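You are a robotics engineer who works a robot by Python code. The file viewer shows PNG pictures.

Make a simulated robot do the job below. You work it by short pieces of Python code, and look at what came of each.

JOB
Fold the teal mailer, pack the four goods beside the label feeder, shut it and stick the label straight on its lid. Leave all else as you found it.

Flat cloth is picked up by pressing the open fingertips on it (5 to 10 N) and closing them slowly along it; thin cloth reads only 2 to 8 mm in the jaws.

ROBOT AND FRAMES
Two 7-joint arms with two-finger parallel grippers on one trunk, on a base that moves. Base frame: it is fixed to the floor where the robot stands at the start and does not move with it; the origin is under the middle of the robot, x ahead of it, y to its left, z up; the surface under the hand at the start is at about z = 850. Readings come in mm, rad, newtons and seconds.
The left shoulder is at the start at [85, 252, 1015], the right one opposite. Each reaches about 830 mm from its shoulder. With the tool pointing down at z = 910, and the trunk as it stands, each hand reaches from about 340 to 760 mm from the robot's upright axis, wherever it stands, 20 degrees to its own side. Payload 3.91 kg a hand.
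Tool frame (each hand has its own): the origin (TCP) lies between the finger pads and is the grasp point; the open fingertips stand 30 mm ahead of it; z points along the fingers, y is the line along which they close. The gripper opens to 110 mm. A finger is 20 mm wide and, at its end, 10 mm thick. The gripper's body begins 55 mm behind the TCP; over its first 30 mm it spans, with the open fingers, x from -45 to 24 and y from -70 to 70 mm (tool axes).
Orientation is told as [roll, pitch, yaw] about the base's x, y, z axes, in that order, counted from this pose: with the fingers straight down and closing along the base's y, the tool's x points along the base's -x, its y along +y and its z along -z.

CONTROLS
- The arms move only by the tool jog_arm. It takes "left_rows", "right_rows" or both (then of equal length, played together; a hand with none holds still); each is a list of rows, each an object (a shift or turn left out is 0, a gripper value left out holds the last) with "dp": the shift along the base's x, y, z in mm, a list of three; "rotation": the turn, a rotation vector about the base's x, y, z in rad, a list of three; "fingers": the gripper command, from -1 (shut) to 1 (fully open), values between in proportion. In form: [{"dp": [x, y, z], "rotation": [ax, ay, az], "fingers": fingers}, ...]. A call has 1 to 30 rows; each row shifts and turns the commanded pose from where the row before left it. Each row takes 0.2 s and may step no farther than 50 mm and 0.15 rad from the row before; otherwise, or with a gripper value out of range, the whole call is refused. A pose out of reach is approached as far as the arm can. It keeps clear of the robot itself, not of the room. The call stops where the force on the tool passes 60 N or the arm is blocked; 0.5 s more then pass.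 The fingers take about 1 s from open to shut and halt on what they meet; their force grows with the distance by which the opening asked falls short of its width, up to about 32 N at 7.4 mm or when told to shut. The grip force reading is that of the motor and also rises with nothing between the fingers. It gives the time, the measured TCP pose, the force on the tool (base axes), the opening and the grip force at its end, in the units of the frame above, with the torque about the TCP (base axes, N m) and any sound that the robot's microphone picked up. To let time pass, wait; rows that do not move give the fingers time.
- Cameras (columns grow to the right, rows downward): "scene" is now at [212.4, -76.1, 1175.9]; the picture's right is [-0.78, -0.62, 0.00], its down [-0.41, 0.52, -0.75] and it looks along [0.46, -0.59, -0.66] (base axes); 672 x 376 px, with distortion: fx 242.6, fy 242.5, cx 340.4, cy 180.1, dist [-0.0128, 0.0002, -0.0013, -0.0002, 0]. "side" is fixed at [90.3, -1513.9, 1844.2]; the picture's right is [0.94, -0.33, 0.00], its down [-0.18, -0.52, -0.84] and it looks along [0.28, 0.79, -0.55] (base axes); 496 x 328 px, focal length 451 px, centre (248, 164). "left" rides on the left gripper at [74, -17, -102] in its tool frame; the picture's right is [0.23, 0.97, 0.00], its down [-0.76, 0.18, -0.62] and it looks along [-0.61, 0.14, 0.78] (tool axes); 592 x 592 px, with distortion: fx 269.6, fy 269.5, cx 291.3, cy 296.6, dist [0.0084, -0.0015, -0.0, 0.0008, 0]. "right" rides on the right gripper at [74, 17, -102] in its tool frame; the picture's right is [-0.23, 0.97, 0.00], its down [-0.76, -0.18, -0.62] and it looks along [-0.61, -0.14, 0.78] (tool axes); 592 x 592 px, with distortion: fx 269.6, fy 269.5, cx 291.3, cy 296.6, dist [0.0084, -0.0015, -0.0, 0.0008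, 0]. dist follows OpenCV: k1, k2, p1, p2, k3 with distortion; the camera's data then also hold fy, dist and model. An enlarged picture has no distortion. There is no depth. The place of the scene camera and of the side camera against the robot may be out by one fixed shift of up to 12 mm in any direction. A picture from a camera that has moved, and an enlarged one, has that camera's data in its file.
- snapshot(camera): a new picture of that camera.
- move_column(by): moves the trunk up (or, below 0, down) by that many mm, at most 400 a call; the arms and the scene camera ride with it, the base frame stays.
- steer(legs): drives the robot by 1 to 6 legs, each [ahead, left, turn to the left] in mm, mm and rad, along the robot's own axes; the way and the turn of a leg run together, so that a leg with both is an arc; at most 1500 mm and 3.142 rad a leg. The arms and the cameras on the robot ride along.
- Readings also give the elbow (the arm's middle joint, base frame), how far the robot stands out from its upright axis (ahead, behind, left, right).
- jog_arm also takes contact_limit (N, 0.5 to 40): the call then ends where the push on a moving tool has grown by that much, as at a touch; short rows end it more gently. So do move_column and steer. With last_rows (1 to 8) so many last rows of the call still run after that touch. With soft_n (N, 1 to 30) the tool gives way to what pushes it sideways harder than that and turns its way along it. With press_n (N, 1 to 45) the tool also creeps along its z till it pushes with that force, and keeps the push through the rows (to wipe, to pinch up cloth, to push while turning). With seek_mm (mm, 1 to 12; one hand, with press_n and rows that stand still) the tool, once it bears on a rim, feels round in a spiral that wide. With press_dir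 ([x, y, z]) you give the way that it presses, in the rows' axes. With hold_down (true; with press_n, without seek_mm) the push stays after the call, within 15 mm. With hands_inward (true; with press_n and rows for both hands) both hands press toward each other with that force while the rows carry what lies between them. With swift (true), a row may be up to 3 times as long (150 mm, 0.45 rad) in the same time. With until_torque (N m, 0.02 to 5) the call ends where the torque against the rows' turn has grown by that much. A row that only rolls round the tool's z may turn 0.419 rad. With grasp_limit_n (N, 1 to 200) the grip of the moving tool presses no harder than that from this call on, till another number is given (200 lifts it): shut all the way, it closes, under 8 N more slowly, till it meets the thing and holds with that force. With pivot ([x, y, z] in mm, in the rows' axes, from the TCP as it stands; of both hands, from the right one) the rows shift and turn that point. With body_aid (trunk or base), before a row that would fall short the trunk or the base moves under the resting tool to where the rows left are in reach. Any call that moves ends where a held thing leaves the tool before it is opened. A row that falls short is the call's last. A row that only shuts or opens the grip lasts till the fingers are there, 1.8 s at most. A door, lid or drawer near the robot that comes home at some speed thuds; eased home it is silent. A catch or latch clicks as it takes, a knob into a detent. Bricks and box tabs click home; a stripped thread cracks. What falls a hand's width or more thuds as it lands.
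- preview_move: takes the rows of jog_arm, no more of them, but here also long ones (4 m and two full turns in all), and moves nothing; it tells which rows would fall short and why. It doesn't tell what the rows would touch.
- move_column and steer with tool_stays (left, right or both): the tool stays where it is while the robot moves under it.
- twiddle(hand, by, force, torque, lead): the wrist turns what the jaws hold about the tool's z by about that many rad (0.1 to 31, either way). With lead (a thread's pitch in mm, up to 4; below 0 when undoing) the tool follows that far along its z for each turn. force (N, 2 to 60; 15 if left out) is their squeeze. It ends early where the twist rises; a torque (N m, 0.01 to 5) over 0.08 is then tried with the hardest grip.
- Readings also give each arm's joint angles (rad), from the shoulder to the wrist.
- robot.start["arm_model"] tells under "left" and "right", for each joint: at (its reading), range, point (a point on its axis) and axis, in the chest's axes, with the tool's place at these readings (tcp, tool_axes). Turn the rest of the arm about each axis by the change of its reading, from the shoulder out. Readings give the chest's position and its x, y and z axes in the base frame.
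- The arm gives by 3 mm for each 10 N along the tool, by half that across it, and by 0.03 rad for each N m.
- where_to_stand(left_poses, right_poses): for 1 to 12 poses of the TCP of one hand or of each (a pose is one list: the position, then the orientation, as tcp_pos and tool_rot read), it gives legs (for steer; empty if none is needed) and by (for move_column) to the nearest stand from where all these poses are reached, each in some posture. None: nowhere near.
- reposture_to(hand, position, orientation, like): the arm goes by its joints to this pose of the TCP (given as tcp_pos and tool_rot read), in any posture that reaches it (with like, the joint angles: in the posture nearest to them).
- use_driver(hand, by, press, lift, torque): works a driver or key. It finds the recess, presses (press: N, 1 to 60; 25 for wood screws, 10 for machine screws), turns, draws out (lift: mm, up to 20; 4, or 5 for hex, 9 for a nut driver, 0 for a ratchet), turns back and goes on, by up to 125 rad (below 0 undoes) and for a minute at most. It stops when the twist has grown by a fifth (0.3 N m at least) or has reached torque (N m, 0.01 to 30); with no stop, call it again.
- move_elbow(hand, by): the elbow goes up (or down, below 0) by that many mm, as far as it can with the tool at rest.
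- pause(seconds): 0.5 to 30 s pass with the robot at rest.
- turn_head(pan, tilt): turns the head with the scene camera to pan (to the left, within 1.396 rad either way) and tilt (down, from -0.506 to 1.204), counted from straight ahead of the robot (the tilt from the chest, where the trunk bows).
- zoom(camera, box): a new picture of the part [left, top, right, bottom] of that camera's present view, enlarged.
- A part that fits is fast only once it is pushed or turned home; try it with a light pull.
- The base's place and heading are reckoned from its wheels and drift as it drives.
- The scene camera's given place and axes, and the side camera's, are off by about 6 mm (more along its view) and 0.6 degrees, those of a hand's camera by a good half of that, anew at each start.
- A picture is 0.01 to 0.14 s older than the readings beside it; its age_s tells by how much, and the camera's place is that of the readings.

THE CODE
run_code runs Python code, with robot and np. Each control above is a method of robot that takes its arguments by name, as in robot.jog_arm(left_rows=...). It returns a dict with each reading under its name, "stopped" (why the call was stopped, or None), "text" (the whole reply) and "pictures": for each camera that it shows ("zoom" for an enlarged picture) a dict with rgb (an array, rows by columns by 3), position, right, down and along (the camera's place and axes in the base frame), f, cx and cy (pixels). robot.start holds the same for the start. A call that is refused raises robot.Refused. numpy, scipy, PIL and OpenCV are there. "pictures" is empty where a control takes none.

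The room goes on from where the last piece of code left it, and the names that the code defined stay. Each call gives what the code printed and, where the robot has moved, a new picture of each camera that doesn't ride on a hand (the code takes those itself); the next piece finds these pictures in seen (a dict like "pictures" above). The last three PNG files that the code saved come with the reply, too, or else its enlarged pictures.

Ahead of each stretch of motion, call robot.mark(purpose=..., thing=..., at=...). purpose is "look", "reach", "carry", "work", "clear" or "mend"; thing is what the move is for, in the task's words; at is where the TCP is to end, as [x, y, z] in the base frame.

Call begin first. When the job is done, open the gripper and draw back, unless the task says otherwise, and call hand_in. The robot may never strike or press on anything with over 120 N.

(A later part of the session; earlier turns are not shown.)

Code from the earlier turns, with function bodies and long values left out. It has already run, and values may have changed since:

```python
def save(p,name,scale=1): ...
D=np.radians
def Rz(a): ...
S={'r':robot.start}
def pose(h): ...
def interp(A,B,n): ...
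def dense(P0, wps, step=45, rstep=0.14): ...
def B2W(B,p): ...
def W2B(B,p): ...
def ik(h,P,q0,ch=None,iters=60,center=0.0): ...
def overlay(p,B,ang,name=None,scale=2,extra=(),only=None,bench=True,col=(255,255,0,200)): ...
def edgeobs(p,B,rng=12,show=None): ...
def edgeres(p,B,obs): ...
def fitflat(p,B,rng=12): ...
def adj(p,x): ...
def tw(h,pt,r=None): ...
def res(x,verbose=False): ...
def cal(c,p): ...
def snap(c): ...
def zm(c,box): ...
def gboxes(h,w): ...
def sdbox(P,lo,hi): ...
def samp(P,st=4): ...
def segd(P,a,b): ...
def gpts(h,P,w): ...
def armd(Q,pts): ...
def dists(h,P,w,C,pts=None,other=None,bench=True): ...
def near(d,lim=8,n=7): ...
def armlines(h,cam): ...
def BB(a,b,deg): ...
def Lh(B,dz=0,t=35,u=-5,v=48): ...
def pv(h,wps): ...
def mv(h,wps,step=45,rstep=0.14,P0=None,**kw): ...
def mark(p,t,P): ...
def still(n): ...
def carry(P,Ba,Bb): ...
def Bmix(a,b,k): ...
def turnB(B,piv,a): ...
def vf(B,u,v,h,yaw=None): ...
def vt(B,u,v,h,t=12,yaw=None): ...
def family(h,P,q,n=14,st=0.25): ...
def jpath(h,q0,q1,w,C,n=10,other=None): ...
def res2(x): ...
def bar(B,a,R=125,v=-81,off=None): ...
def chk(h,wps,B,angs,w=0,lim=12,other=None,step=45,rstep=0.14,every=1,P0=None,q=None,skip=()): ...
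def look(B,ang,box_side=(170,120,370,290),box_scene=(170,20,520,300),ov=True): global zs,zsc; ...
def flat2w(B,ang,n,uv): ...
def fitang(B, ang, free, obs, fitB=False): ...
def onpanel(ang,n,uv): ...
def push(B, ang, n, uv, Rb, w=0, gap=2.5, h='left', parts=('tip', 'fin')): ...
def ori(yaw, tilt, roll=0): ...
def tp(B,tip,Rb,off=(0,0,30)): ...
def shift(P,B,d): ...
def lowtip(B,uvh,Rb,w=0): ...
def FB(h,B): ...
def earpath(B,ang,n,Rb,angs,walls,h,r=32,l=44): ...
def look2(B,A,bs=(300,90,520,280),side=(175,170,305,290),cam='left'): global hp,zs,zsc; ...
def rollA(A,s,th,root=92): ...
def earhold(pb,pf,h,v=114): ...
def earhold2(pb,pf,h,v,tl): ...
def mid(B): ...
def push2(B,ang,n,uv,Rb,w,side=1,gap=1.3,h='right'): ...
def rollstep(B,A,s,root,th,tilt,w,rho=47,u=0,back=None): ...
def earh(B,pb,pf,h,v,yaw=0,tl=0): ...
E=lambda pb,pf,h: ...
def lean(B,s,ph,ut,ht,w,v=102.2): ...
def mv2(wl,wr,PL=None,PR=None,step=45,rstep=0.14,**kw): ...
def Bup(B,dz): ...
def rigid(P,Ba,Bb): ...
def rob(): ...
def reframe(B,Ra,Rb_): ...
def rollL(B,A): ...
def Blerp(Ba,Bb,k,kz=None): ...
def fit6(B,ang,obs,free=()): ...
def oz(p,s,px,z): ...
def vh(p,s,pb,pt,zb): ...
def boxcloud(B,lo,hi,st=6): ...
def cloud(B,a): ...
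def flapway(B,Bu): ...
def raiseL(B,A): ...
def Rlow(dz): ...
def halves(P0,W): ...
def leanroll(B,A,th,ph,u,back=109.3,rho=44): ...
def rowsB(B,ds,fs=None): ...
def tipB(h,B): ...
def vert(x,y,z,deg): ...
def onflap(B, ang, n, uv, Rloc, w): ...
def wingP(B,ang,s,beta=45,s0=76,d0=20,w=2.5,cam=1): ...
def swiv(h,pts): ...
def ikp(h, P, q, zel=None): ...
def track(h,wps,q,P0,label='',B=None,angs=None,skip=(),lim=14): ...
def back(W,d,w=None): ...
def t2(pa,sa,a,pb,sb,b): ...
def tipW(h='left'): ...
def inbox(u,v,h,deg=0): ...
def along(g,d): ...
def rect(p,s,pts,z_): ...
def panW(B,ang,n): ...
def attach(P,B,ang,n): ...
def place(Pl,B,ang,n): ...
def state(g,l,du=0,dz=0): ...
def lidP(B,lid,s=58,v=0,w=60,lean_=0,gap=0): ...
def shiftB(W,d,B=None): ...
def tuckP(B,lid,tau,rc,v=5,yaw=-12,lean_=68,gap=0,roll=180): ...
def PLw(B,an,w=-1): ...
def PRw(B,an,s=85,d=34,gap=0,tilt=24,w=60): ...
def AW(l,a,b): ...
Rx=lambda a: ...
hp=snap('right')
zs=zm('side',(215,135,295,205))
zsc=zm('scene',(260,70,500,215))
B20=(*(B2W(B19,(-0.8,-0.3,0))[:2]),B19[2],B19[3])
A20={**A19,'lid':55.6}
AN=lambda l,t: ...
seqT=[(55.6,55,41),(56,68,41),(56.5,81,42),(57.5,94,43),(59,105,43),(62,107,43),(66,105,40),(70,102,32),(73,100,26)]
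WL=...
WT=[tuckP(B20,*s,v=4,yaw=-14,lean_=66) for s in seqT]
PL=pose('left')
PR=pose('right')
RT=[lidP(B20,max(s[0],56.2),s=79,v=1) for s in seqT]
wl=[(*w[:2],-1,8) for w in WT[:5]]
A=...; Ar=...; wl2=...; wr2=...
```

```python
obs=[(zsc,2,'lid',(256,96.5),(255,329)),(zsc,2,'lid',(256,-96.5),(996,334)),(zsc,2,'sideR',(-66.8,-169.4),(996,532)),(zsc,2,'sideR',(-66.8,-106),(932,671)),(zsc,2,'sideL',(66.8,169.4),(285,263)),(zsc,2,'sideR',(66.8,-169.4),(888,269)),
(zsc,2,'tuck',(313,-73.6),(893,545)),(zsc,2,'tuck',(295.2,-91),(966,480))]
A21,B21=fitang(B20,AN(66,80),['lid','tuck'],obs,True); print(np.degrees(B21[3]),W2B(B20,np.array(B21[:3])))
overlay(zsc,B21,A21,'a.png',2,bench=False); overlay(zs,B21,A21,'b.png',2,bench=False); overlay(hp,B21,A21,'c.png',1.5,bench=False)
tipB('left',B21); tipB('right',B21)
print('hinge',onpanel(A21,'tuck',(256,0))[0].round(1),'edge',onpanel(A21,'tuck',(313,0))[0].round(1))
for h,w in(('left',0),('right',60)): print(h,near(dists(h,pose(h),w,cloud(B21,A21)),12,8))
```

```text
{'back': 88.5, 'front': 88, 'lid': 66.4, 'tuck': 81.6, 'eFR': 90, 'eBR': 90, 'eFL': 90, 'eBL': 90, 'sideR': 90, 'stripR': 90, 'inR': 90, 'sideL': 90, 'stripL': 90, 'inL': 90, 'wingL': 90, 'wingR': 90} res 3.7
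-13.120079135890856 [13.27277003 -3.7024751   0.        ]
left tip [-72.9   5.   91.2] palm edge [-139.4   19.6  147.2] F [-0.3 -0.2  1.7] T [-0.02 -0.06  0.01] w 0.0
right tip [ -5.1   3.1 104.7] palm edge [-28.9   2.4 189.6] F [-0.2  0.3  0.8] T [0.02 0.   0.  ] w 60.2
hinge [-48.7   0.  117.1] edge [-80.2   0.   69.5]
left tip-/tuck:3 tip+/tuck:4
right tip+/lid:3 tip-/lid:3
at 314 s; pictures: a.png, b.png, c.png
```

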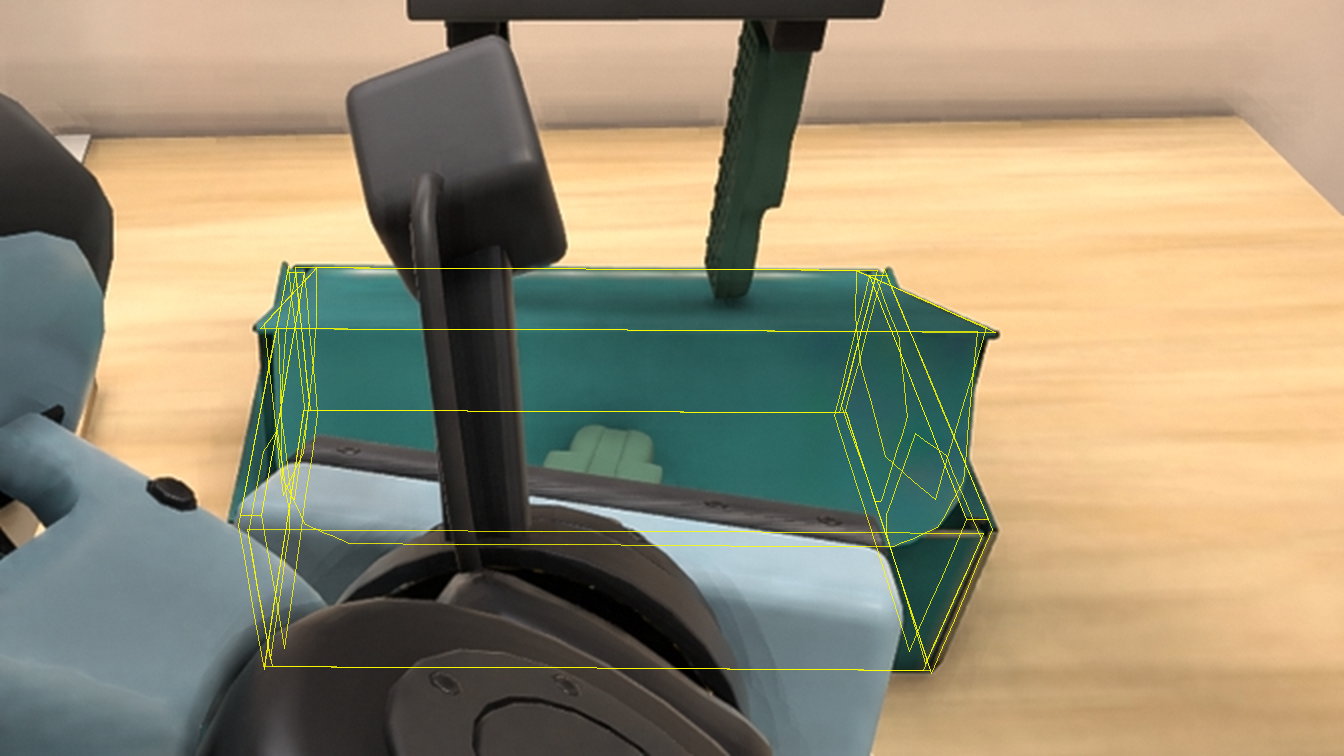

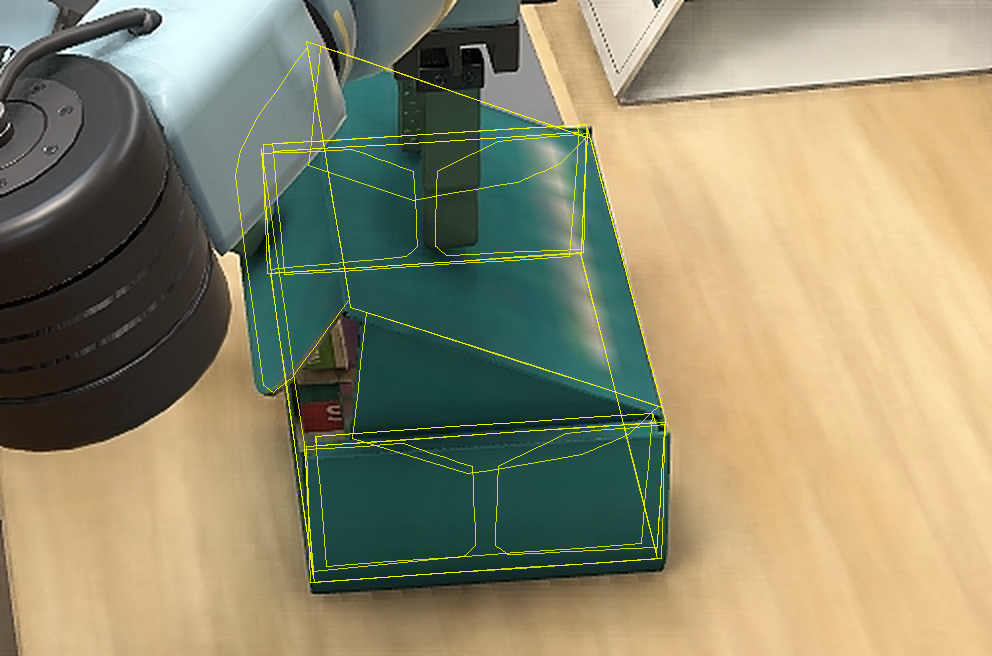

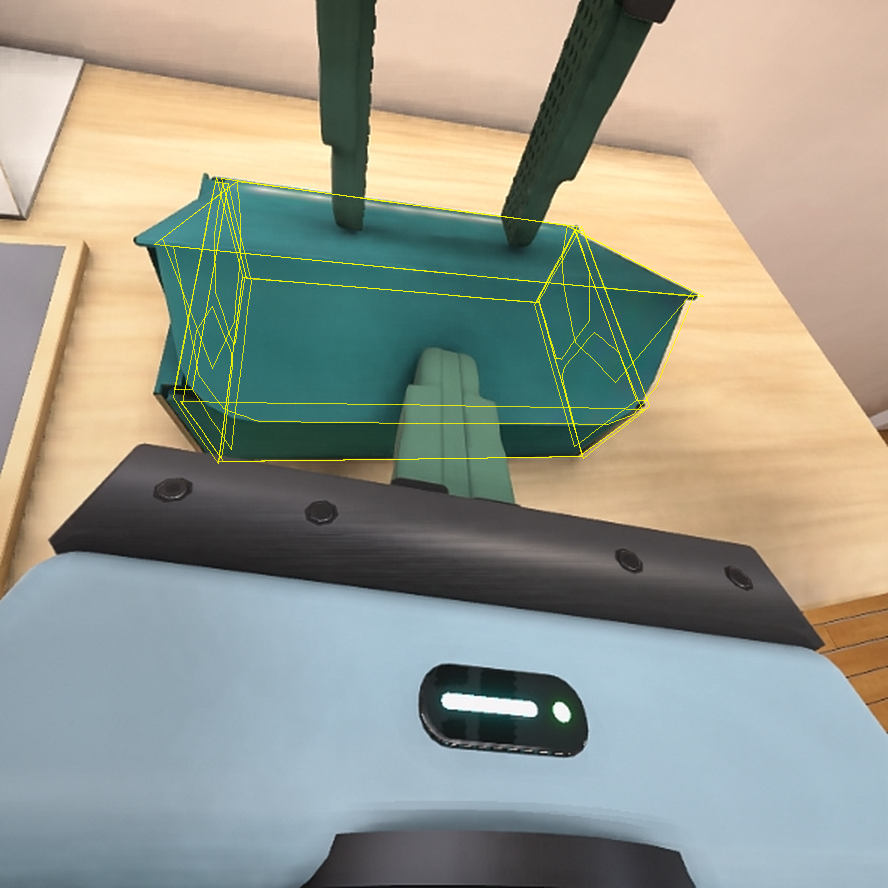

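```python
AN=lambda l,t:{**A21,'lid':l,'tuck':t}
def tipsup(R,w,side,dirn,rad=2.0):
    # support point (relative to TCP) of one rounded fingertip in direction dirn
    cs=np.array([[x,side*y,30-rad] for x in(-10+rad,10-rad) for y in(w/2+rad,w/2+10-rad-1.5)])@R.T; k=cs@dirn; i=k.argmax(); return cs[i]+dirn*rad
def XP(B,lid,psi=31,w=96,vB=-18,hB=50,gapB=0,gapA=0,tilt=None,verbose=False):
    an=AN(lid,90); pl,nl=onpanel(an,'lid',(170,0)); pb,nb=onpanel(an,'back',(110,0))
    def build(t):
        R=Rz(D(psi))@Rx(t)@ori(0,0,0); cB=tipsup(R,w,-1,nb); cA=tipsup(R,w,1,nl)
        q=np.array([0,vB,hB],float); q[0]=pb[0]+(-(1.25+gapB)-nb[2]*(hB-pb[2]))/nb[0]
        p=q-cB; return p,R,-((p+cA-pl)@nl)-1.25-gapA,p+cA,q
    if tilt is None:
        from scipy.optimize import brentq
        tilt=brentq(lambda t:build(t)[2],0,45)
    p,R,g,a,q=build(tilt)
    if verbose: print('tilt',round(tilt,1),'A',a.round(1),'B',q.round(1),'gapA',round(g,1))
    return B2W(mid(B),p),Rz(B[3])@R,w
print(onpanel(AN(62,90),'back',(110,0)),onpanel(AN(62,90),'lid',(170,0)))
for psi in (28,33,38):
    X=XP(B21,62,psi=psi,verbose=True)
    qr,e,pr=ik('right',X[:2],np.array(S['r']['right_joint angles'])); print(psi,qr.round(2),round(e,1),near(dists('right',X[:2],96,cloud(B21,AN(62,90)),pr,('left',pose('left'),0)),30,8))
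P=lidP(B21,66.4,s=86); print(W2B(B21,P[0]+P[1]@[0,0,30]).round(1))
```

```text
(array([66.49850244,  0.        , 44.65553635]), array([-0.99965732,  0.        ,  0.02617695])) (array([30.62876297,  0.        , 83.4522414 ]), array([-0.49242356,  0.        , -0.8703557 ]))
tilt 23.2 A [25.8 63.1 87.6] B [ 67.9 -18.   50. ] gapA 0.0
28 [ 2.29  0.22 -1.39  0.92  1.92 -1.67  0.34] 0.0 tip+/lid:0 tip-/back:1 tip-/lid:3 fin-/back:8 fin-/lid:8 tip+/wingL:19 fin+/lid:21
tilt 25.4 A [19.7 57.8 91.1] B [ 67.9 -18.   50. ] gapA 0.0
33 [ 2.28  0.21 -1.37  0.88  1.95 -1.71  0.23] 0.0 tip+/lid:0 tip-/back:1 tip-/lid:4 fin-/back:9 fin-/lid:9 fin+/lid:21 tip+/wingL:23
tilt 27.4 A [14.2 52.  94.2] B [ 67.9 -18.   50. ] gapA -0.0
38 [ 2.28  0.18 -1.36  0.82  1.97 -1.76  0.13] 0.0 tip+/lid:0 tip-/back:1 tip-/lid:4 fin-/back:9 fin-/lid:9 fin+/lid:22 tip+/wingL:28
[-1.8 -0.  99. ]
at 314 s; pictures: none, as the robot has not moved
```

```python
X1=XP(B21,60,gapB=2,hB=80,w=88,verbose=True); X2=XP(B21,61.5,gapB=8,hB=60,verbose=True); X3=XP(B21,62,gapB=0.3,verbose=True)
WR=[X1,X2,(*X3,6)]
q=chk('right',WR,B21,A21,w=60,lim=16,other=('left',pose('left'),0)); print(pv('right',WR))
seqT=[(65.5,85,35.5),(64,90,36),(63,95,37),(62,100,37.5),(62,104,38),(62,107,38)]
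WT=[tuckP(B21,*s,v=2,yaw=-12.3,lean_=66,gap=0) for s in seqT]
P=tuckP(B21,66.4,81.6,35,v=5,yaw=-12.3,lean_=66); print(W2B(B21,P[0]+P[1]@[0,0,30]).round(1))
q=chk('left',WT,B21,[AN(*s[:2]) for s in seqT],w=0,lim=16,other=('right',X3[:2],96))
for s in seqT: print(s,onpanel(AN(*s[:2]),'tuck',(313,0))[0].round(1))
```

```text
tilt 8.0 A [22.4 63.9 91.7] B [ 70.7 -18.   80. ] gapA 0.0
tilt 16.7 A [27.8 64.1 86.9] B [ 76.2 -18.   60. ] gapA -0.0
tilt 24.4 A [22.3 60.  89.6] B [ 68.2 -18.   50. ] gapA 0.0
1 [10.  9. 99.] q [2.5, 0.3, -1.5, 1.3, 1.8, -1.7, 0.9]  tip+/lid:3 tip-/lid:6
2 [26. 14. 94.] q [2.4, 0.2, -1.5, 1.2, 1.8, -1.7, 0.8]  tip+/lid:4 tip-/lid:9
3 [41. 20. 88.] q [2.4, 0.2, -1.5, 1.1, 1.8, -1.7, 0.6]  tip+/lid:4 tip-/lid:12
4 [56. 25. 83.] q [2.4, 0.1, -1.5, 0.9, 1.8, -1.7, 0.3]  tip+/lid:5 tip-/lid:14 tip-/back:14
5 [58. 27. 77.] q [2.4, 0.2, -1.5, 0.9, 1.8, -1.7, 0.3]  tip+/lid:4 tip-/lid:8 tip-/back:8
6 [60. 28. 71.] q [2.3, 0.2, -1.4, 0.9, 1.9, -1.7, 0.3]  tip+/lid:4 tip-/back:9 tip-/lid:9
7 [57. 27. 69.] q [2.3, 0.2, -1.4, 0.9, 1.9, -1.7, 0.3]  tip+/lid:3 tip-/back:5 tip-/lid:6 fin-/lid:15 fin-/back:15
8 [53. 26. 68.] q [2.3, 0.2, -1.4, 0.9, 1.9, -1.7, 0.3]  tip-/back:1 tip+/lid:4 tip-/lid:4 fin-/lid:9 fin-/back:9
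every row is in reach
[-71.1   5.   88.6]
1 [-69.   2.  89.] q [2.6, 0.1, -1.8, 2.2, -2.5, 1.5, 2.0]  tip-/tuck:0 tip+/tuck:2
2 [-66.   2.  90.] q [2.6, 0.1, -1.8, 2.2, -2.5, 1.5, 2.0]  tip-/tuck:1 tip+/tuck:2
3 [-62.   2.  90.] q [2.6, 0.1, -1.8, 2.2, -2.5, 1.5, 2.0]  tip-/tuck:0 tip+/tuck:2
4 [-60.   2.  90.] q [2.6, 0.1, -1.8, 2.2, -2.5, 1.5, 2.0]  tip-/tuck:0 tip+/tuck:2
5 [-58.   2.  89.] q [2.6, 0.1, -1.8, 2.2, -2.5, 1.5, 2.0]  tip-/tuck:1 tip+/tuck:2
6 [-56.   2.  88.] q [2.6, 0.1, -1.8, 2.2, -2.5, 1.5, 2.0]  tip-/tuck:1 tip+/tuck:2
(65.5, 85, 35.5) [-77.2   0.   70. ]
(64, 90, 36) [-72.7   0.   71.3]
(63, 95, 37) [-68.    0.   71.6]
(62, 100, 37.5) [-63.2   0.   72.1]
(62, 104, 38) [-59.5   0.   70.9]
(62, 107, 38) [-56.6   0.   70.1]
at 314 s; pictures: scene, side
```

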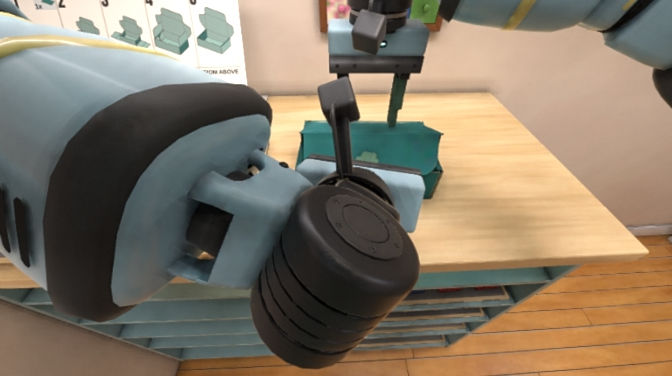

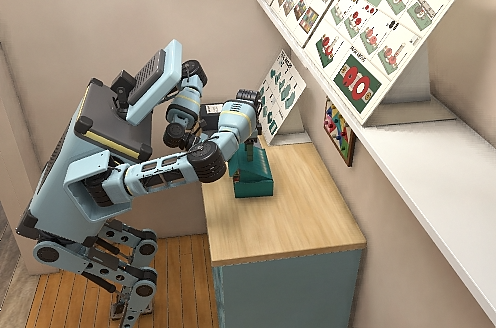

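```python
B22=(B21[0],B21[1],B21[2]+1.2,B21[3])
X1=XP(B22,60,gapB=3,hB=80,w=88); X2=XP(B22,61.5,gapB=8,hB=60); X3=XP(B22,62,gapB=0.0)
mark('mend','mailer back wall and lid',X3)
r=mv('right',[X1,X2,(*X3,6)]); tipB('left',B22); tipB('right',B22)
look2(B21,A21,bs=(260,70,500,215),side=(215,135,295,205),cam='right')
```

```text
t 316.5 stopped: None
  left [448.4, -175.4, 954.9] [0.006, 1.146, 2.704] F [-1.7, 0.8, 0.1] T [0.03, 0.0, 0.0] w 0.0 g 23.8 el [430.0, 155.4, 1140.0] q [2.59, 0.14, -1.8, 2.23, -2.46, 1.55, 1.98]
  right [604.8, -209.2, 948.7] [0.426, -0.001, 0.318] F [2.5, -1.7, 1.5] T [-0.08, -0.09, 0.11] w 96.6 g 0.0 el [353.0, -405.9, 1055.4] q [2.29, 0.21, -1.38, 0.89, 1.93, -1.7, 0.27]
  > right joints allow a turn about the tool's z of: [2.793, -3.316]
left tip [-73.1   5.3  89.3] palm edge [-139.3   19.8  145.8] F [-1.8  0.4  0.1] T [0.03 0.01 0.  ] w 0.0
right tip [53.8 24.3 68.2] palm edge [ 51.9 -18.  145.6] F [ 2.8 -1.1  1.5] T [-0.06 -0.11  0.11] w 96.6
at 316 s; pictures: scene, side, a.png, b.png, c.png
```

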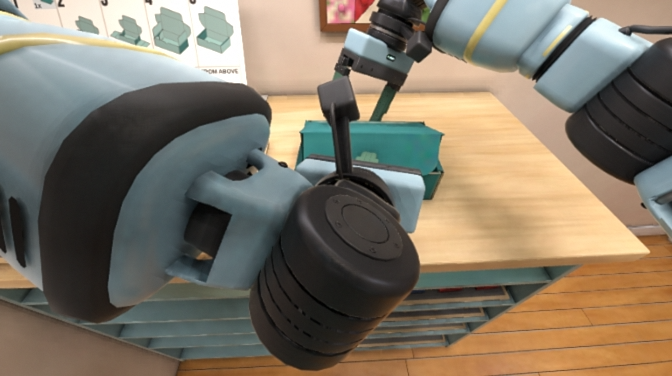

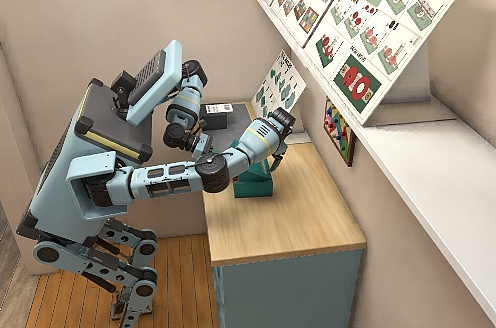

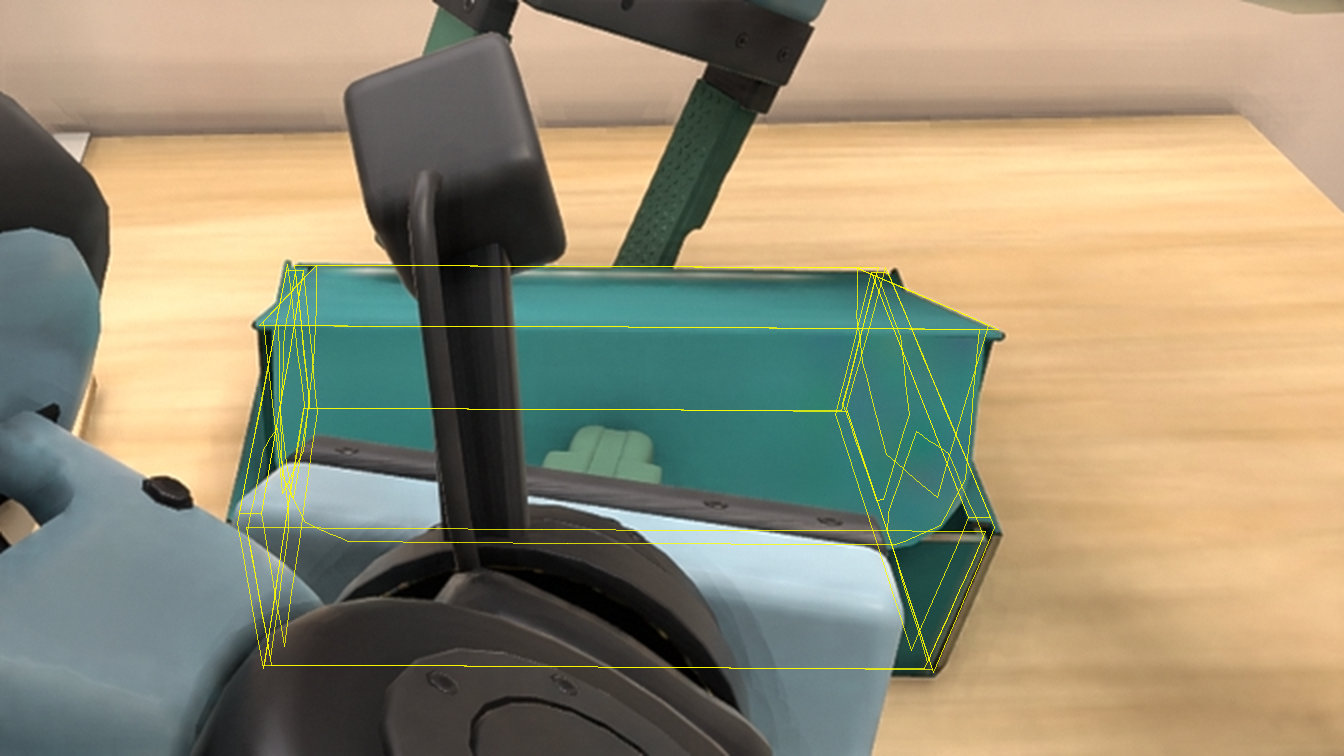

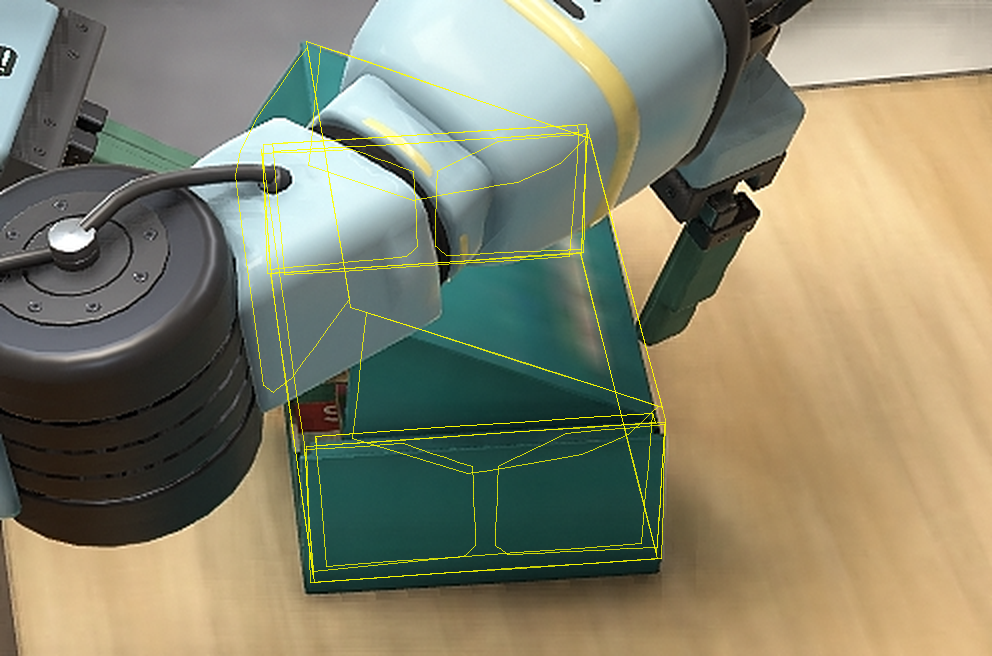

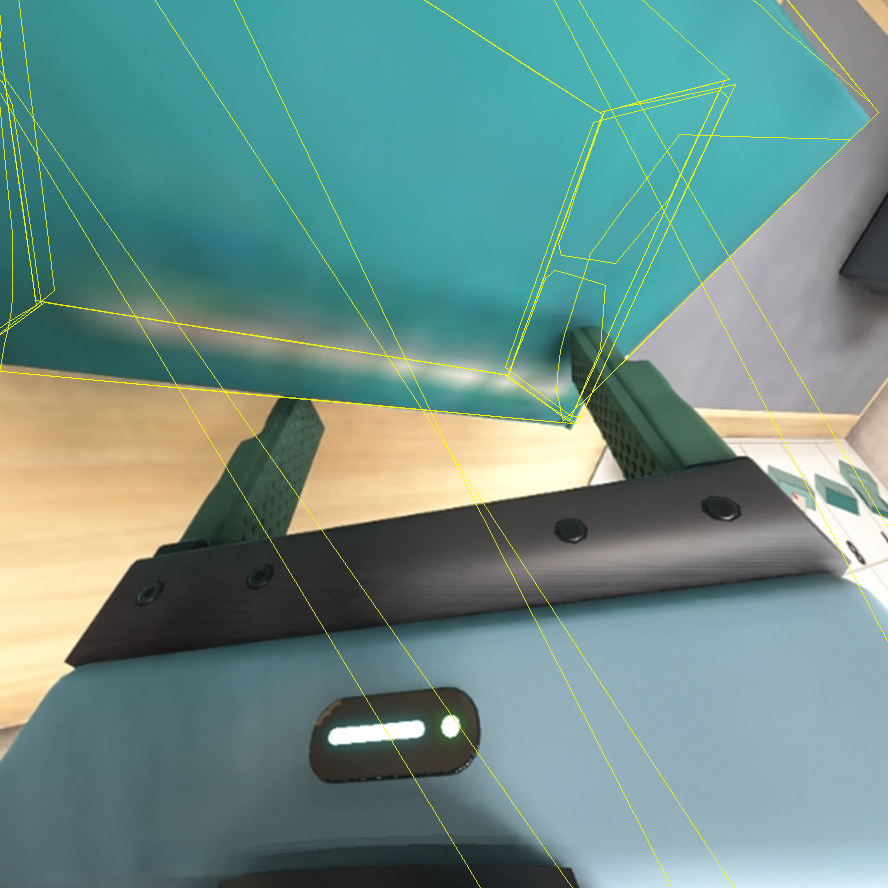

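```python
B22=(*(B2W(B22,(-1.2,-0.5,0))[:2]),B22[2],B22[3]-D(0.4))
PL=pose('left')
seqT=[(65,86,35),(63.5,90.5,35.5),(62.2,95,36)]
WT=[(*tuckP(B22,*s,v=3,yaw=-12,lean_=66,gap=0)[:2],-1,3) for s in seqT]
print([W2B(B22,w[0]+w[1]@[0,0,30]).round(1) for w in WT])
mark('work','mailer tuck flap',WT[-1])
r=mv('left',WT,P0=PL); tipB('left',B22); tipB('right',B22); PLc=WT[-1]
look2(B22,AN(62.2,95),bs=(260,90,500,215),side=(215,135,295,205),cam='left')
```

```text
[array([-67.9,   3. ,  90.1]), array([-64.8,   3. ,  91.5]), array([-61.6,   3. ,  92.4])]
t 318.0 stopped: None
  left [457.7, -181.3, 958.4] [0.0, 1.155, 2.694] F [-5.0, 1.9, 0.0] T [-0.02, 0.04, 0.05] w 0.0 g 23.5 el [432.9, 153.9, 1140.2] q [2.59, 0.14, -1.81, 2.2, -2.47, 1.52, 1.95]
  right [604.5, -209.3, 948.1] [0.425, 0.002, 0.318] F [3.0, -1.1, 0.1] T [0.08, -0.06, 0.1] w 96.6 g 1.5 el [351.9, -402.6, 1050.4] q [2.28, 0.21, -1.38, 0.89, 1.94, -1.7, 0.27]
  > left joints allow a turn about the tool's z of: [5.236, -1.571]
left tip [-61.4   1.6  93.1] palm edge [-128.2   15.9  148.9] F [-5.3  0.7  0. ] T [-0.03  0.03  0.05] w 0.0
right tip [54.5 24.9 67.6] palm edge [ 53.  -17.1 145.1] F [ 3.2 -0.4  0.1] T [ 0.09 -0.04  0.1 ] w 96.6
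at 318 s; pictures: scene, side, a.png, b.png, c.png
```

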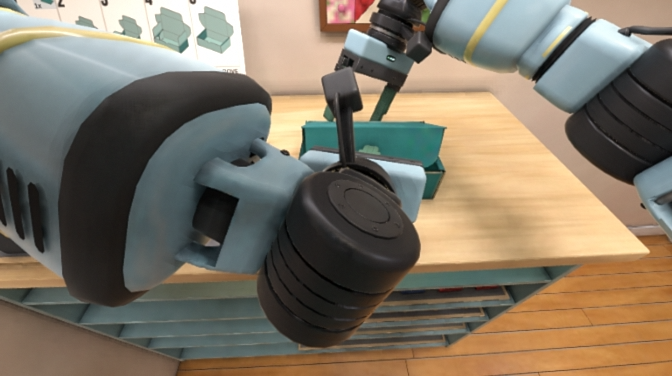

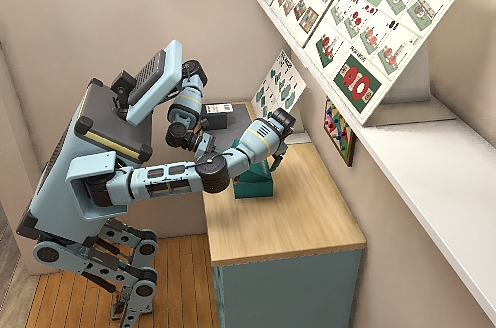

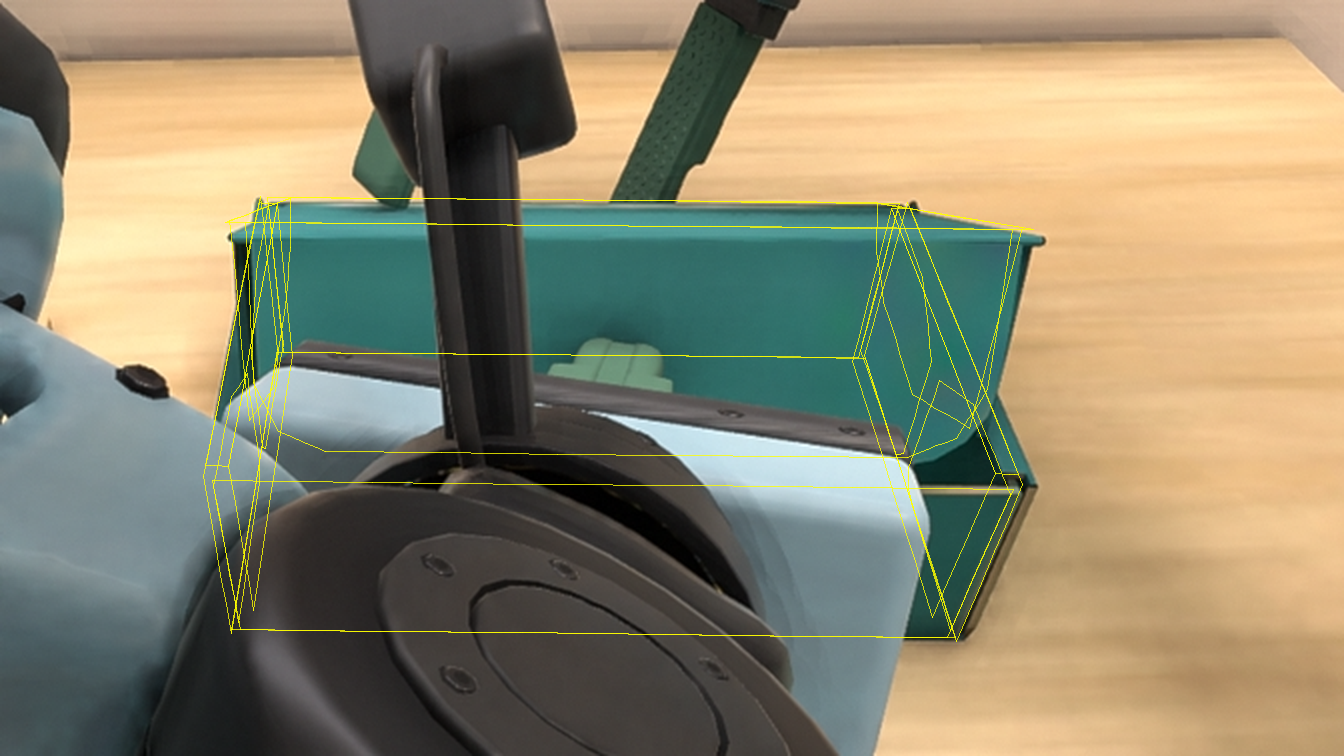

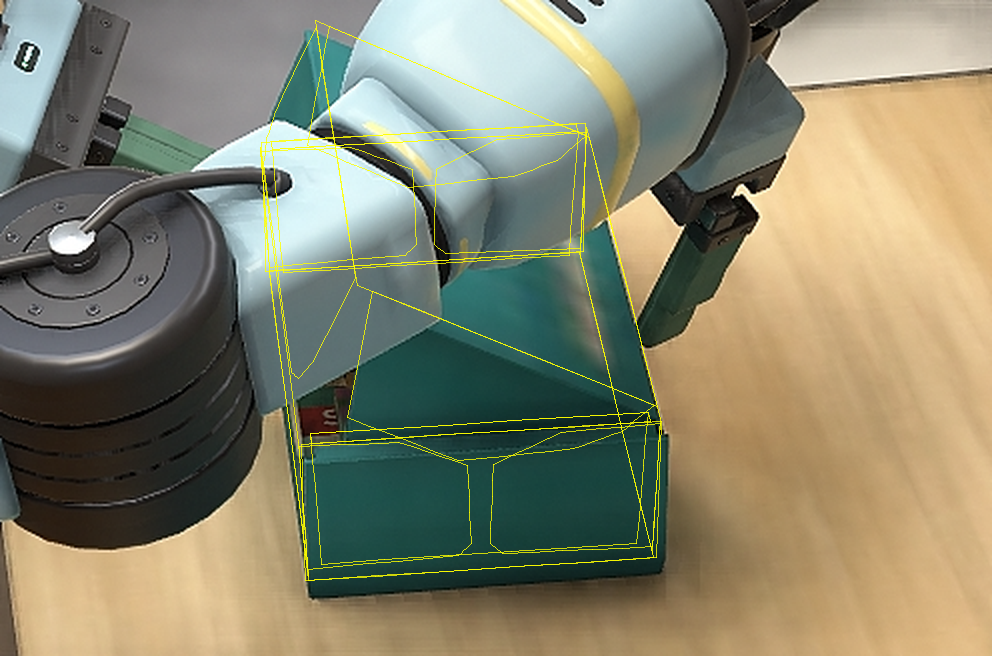

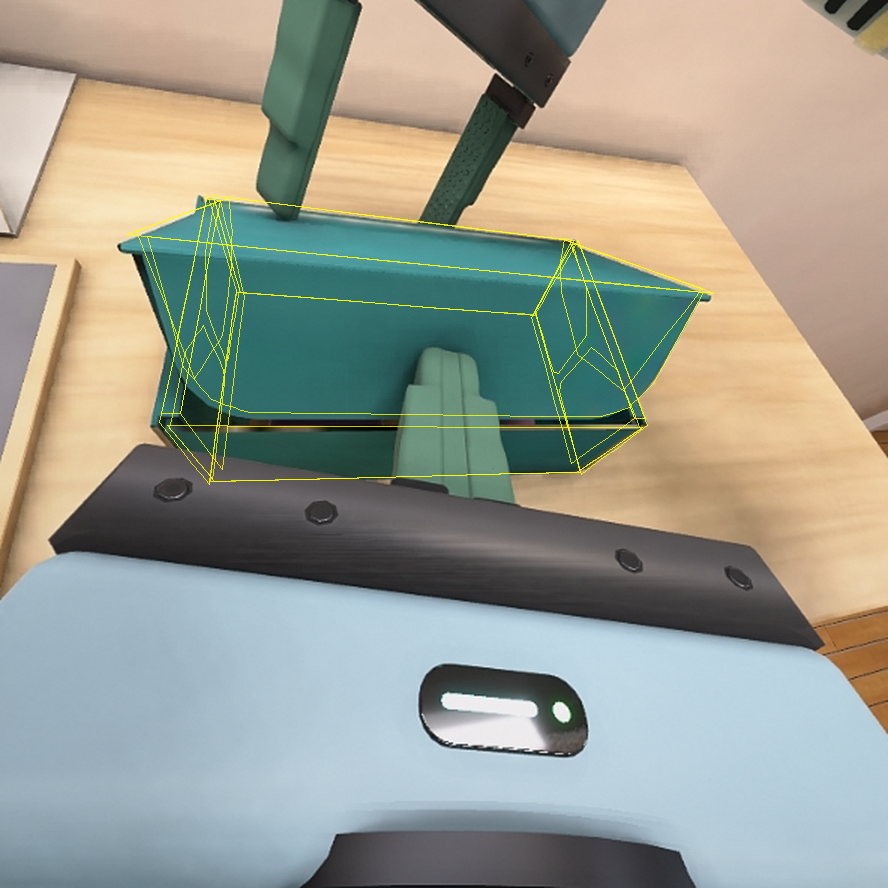

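```python
seqT=[(62.3,99,36),(62.5,102.5,36),(63,106,36)]
WT=[(*tuckP(B22,*s,v=3.5,yaw=-12,lean_=66,gap=0)[:2],-1,3) for s in seqT]
print([W2B(B22,w[0]+w[1]@[0,0,30]).round(1) for w in WT])
r=mv('left',WT,P0=PLc[:2]); tipB('left',B22); tipB('right',B22); PLc=WT[-1]
look2(B22,AN(63.5,107),bs=(260,90,500,215),side=(215,135,295,205),cam='left')
z1=zm('left',(80,220,200,310)); save(z1,'b.png',1.2)
```

```text
[array([-59.7,   3.5,  91.2]), array([-58.2,   3.5,  90. ]), array([-56.9,   3.5,  88.3])]
t 318.9 stopped: None
  left [462.6, -181.1, 955.4] [-0.001, 1.162, 2.69] F [-5.4, 2.2, 4.2] T [-0.04, -0.09, -0.01] w 0.0 g 23.7 el [431.3, 156.6, 1134.9] q [2.58, 0.15, -1.82, 2.19, -2.49, 1.52, 1.95]
  right [604.6, -209.5, 948.2] [0.428, -0.001, 0.319] F [4.1, -0.3, 1.2] T [-0.09, -0.14, 0.09] w 96.5 g 1.0 el [351.9, -402.6, 1050.4] q [2.28, 0.21, -1.38, 0.89, 1.93, -1.7, 0.27]
  > left joints allow a turn about the tool's z of: [5.236, -1.571]
left tip [-56.7   2.8  90.3] palm edge [-123.7   17.4  145.6] F [-5.8  0.9  4.2] T [-0.02 -0.1  -0.01] w 0.0
right tip [54.6 24.9 67.7] palm edge [ 53.2 -17.5 145. ] F [4.1 0.7 1.2] T [-0.05 -0.16  0.09] w 96.5
at 319 s; pictures: scene, side, a.png, c.png, b.png
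```

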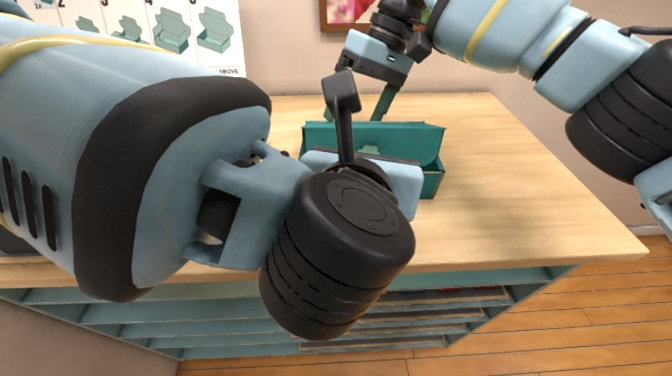

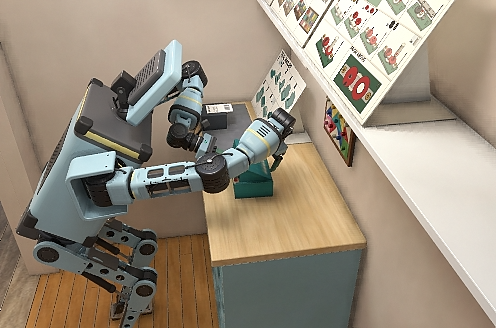

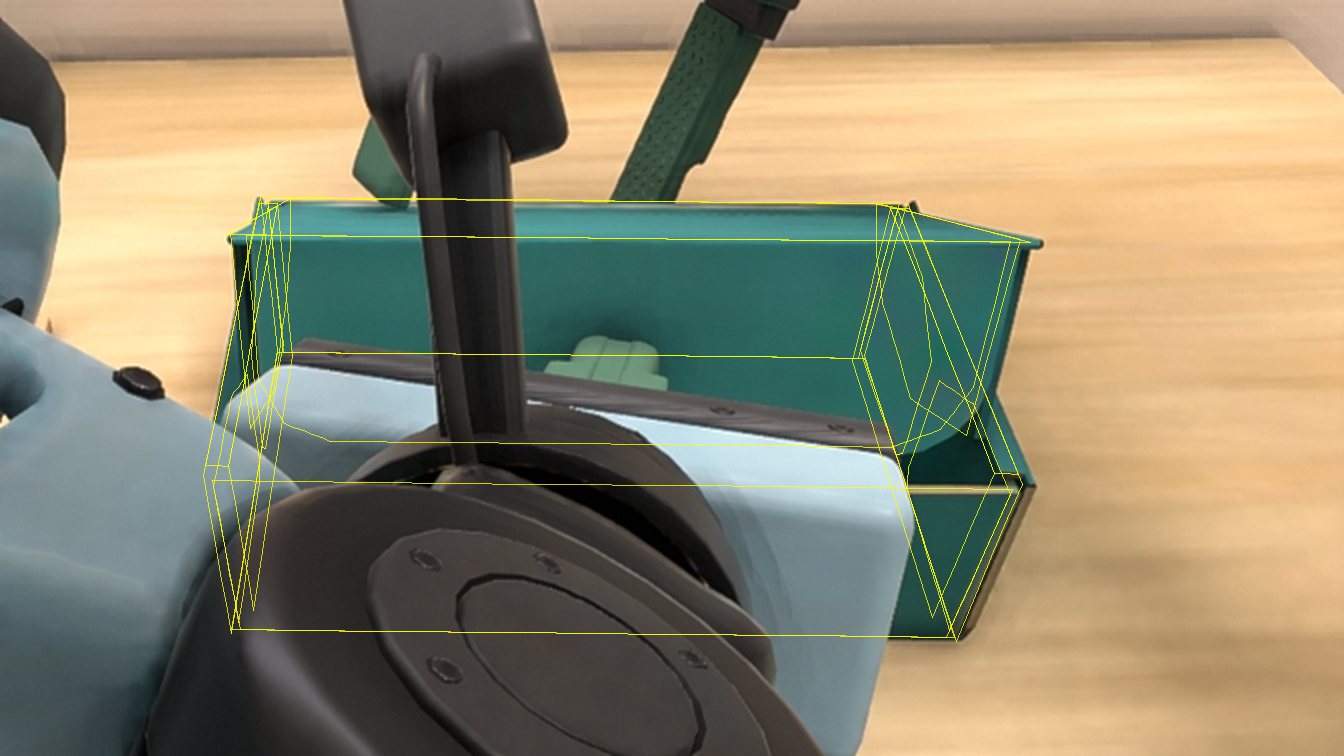

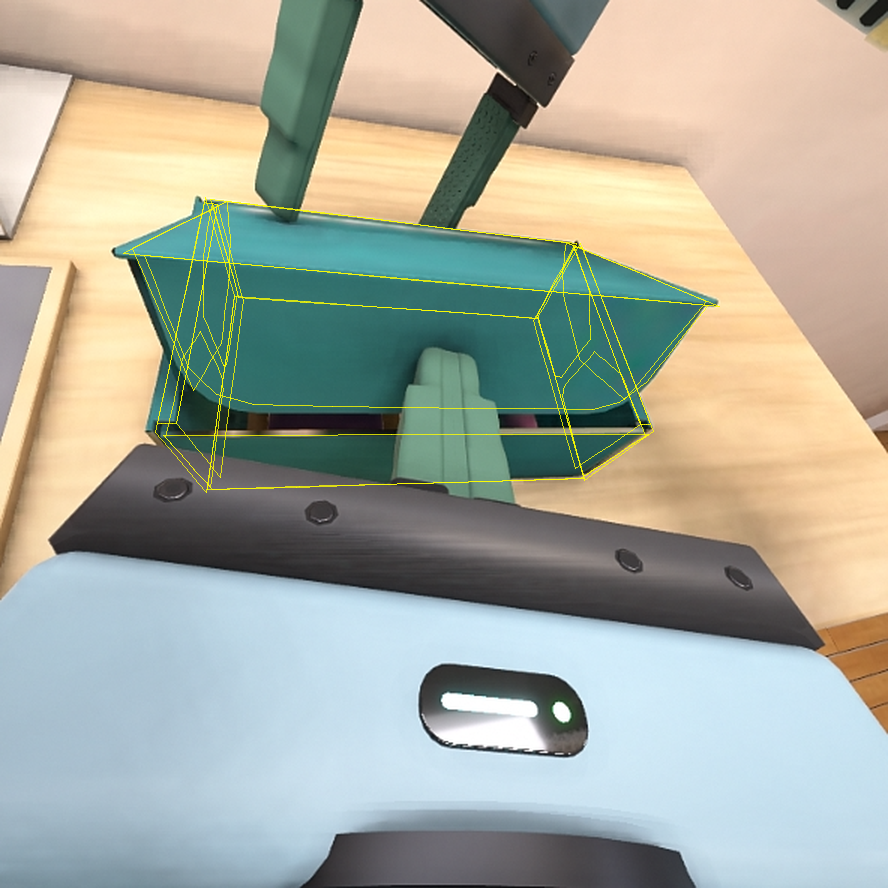

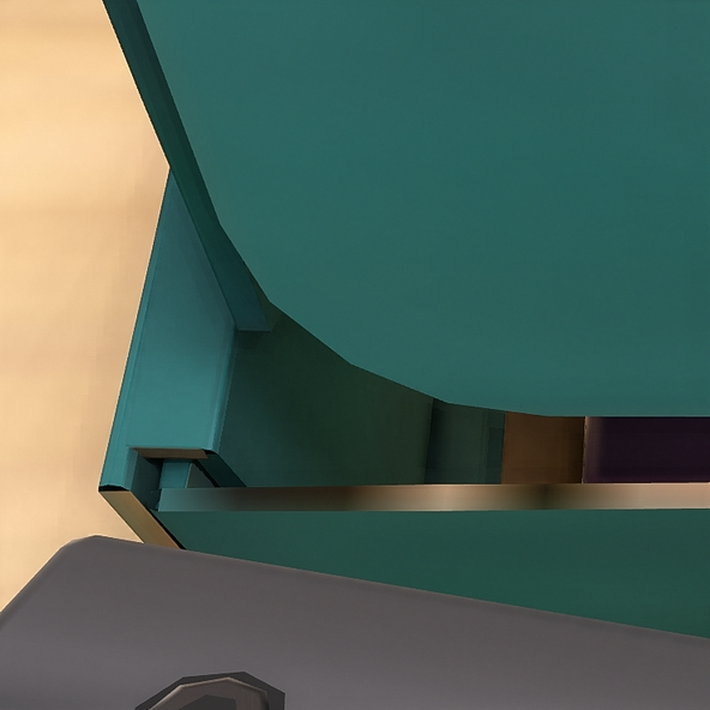

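```python
def hA(lid,u=22.5):
    p,n=onpanel(AN(lid,90),'lid',(170,0)); return p[2]-(n[0]*(u-p[0])+1.25)/n[2]
seqT=[(65,106,36),(66.8,105.5,35.5),(68.6,104.5,33.5),(70.4,103,30),(72.2,101.5,26.5)]
wl=[(*tuckP(B22,*s,v=3.5,yaw=-12,lean_=66,gap=0)[:2],-1) for s in seqT]
wr=[(X3[0]+[0,0,hA(s[0])-hA(62)+0.3],X3[1],96) for s in seqT]
print([W2B(B22,w[0]+w[1]@[0,0,30]).round(1) for w in wl],[round(hA(s[0])-hA(62),1) for s in seqT])
mark('work','mailer lid and tuck flap',wl[-1])
r=mv2(wl,wr,PL=PLc[:2],PR=X3[:2],contact_limit=16); tipB('left',B22); tipB('right',B22); PLc,PRc=wl[-1],wr[-1]
look2(B22,AN(72,101.5),bs=(260,90,500,215),side=(215,135,295,205),cam='left')
z1=zm('left',(80,220,200,310)); save(z1,'b.png',1.2)
```

```text
[array([-58. ,   3.5,  84. ]), array([-59.1,   3.5,  80.7]), array([-60. ,   3.5,  78.9]), array([-60.9,   3.5,  78.6]), array([-61.7,   3.5,  78.2])] [np.float64(-3.0), np.float64(-4.8), np.float64(-6.5), np.float64(-8.1), np.float64(-9.7)]
t 320.2 stopped: None
  left [458.5, -180.9, 945.4] [-0.001, 1.16, 2.692] F [-4.4, 1.5, 0.7] T [-0.01, -0.05, 0.03] w 0.0 g 23.9 el [434.5, 153.0, 1128.4] q [2.56, 0.14, -1.83, 2.2, -2.51, 1.53, 1.97]
  right [606.4, -208.0, 942.0] [0.428, -0.003, 0.319] F [4.3, -3.1, 5.4] T [-0.01, -0.12, 0.18] w 96.6 g 1.2 el [354.4, -405.7, 1049.2] q [2.27, 0.21, -1.38, 0.89, 1.93, -1.7, 0.26]
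  > left joints allow a turn about the tool's z of: [5.236, -1.571]
  > right joints allow a turn about the tool's z of: [2.793, -3.316]
left tip [-60.7   2.1  80.2] palm edge [-127.7   16.6  135.7] F [-4.6  0.4  0.7] T [ 0.   -0.05  0.03] w 0.0
right tip [56.1 26.8 61.5] palm edge [ 54.5 -15.7 138.8] F [ 4.9 -2.   5.4] T [ 0.02 -0.12  0.18] w 96.6
at 320 s; pictures: scene, side, a.png, c.png, b.png
```

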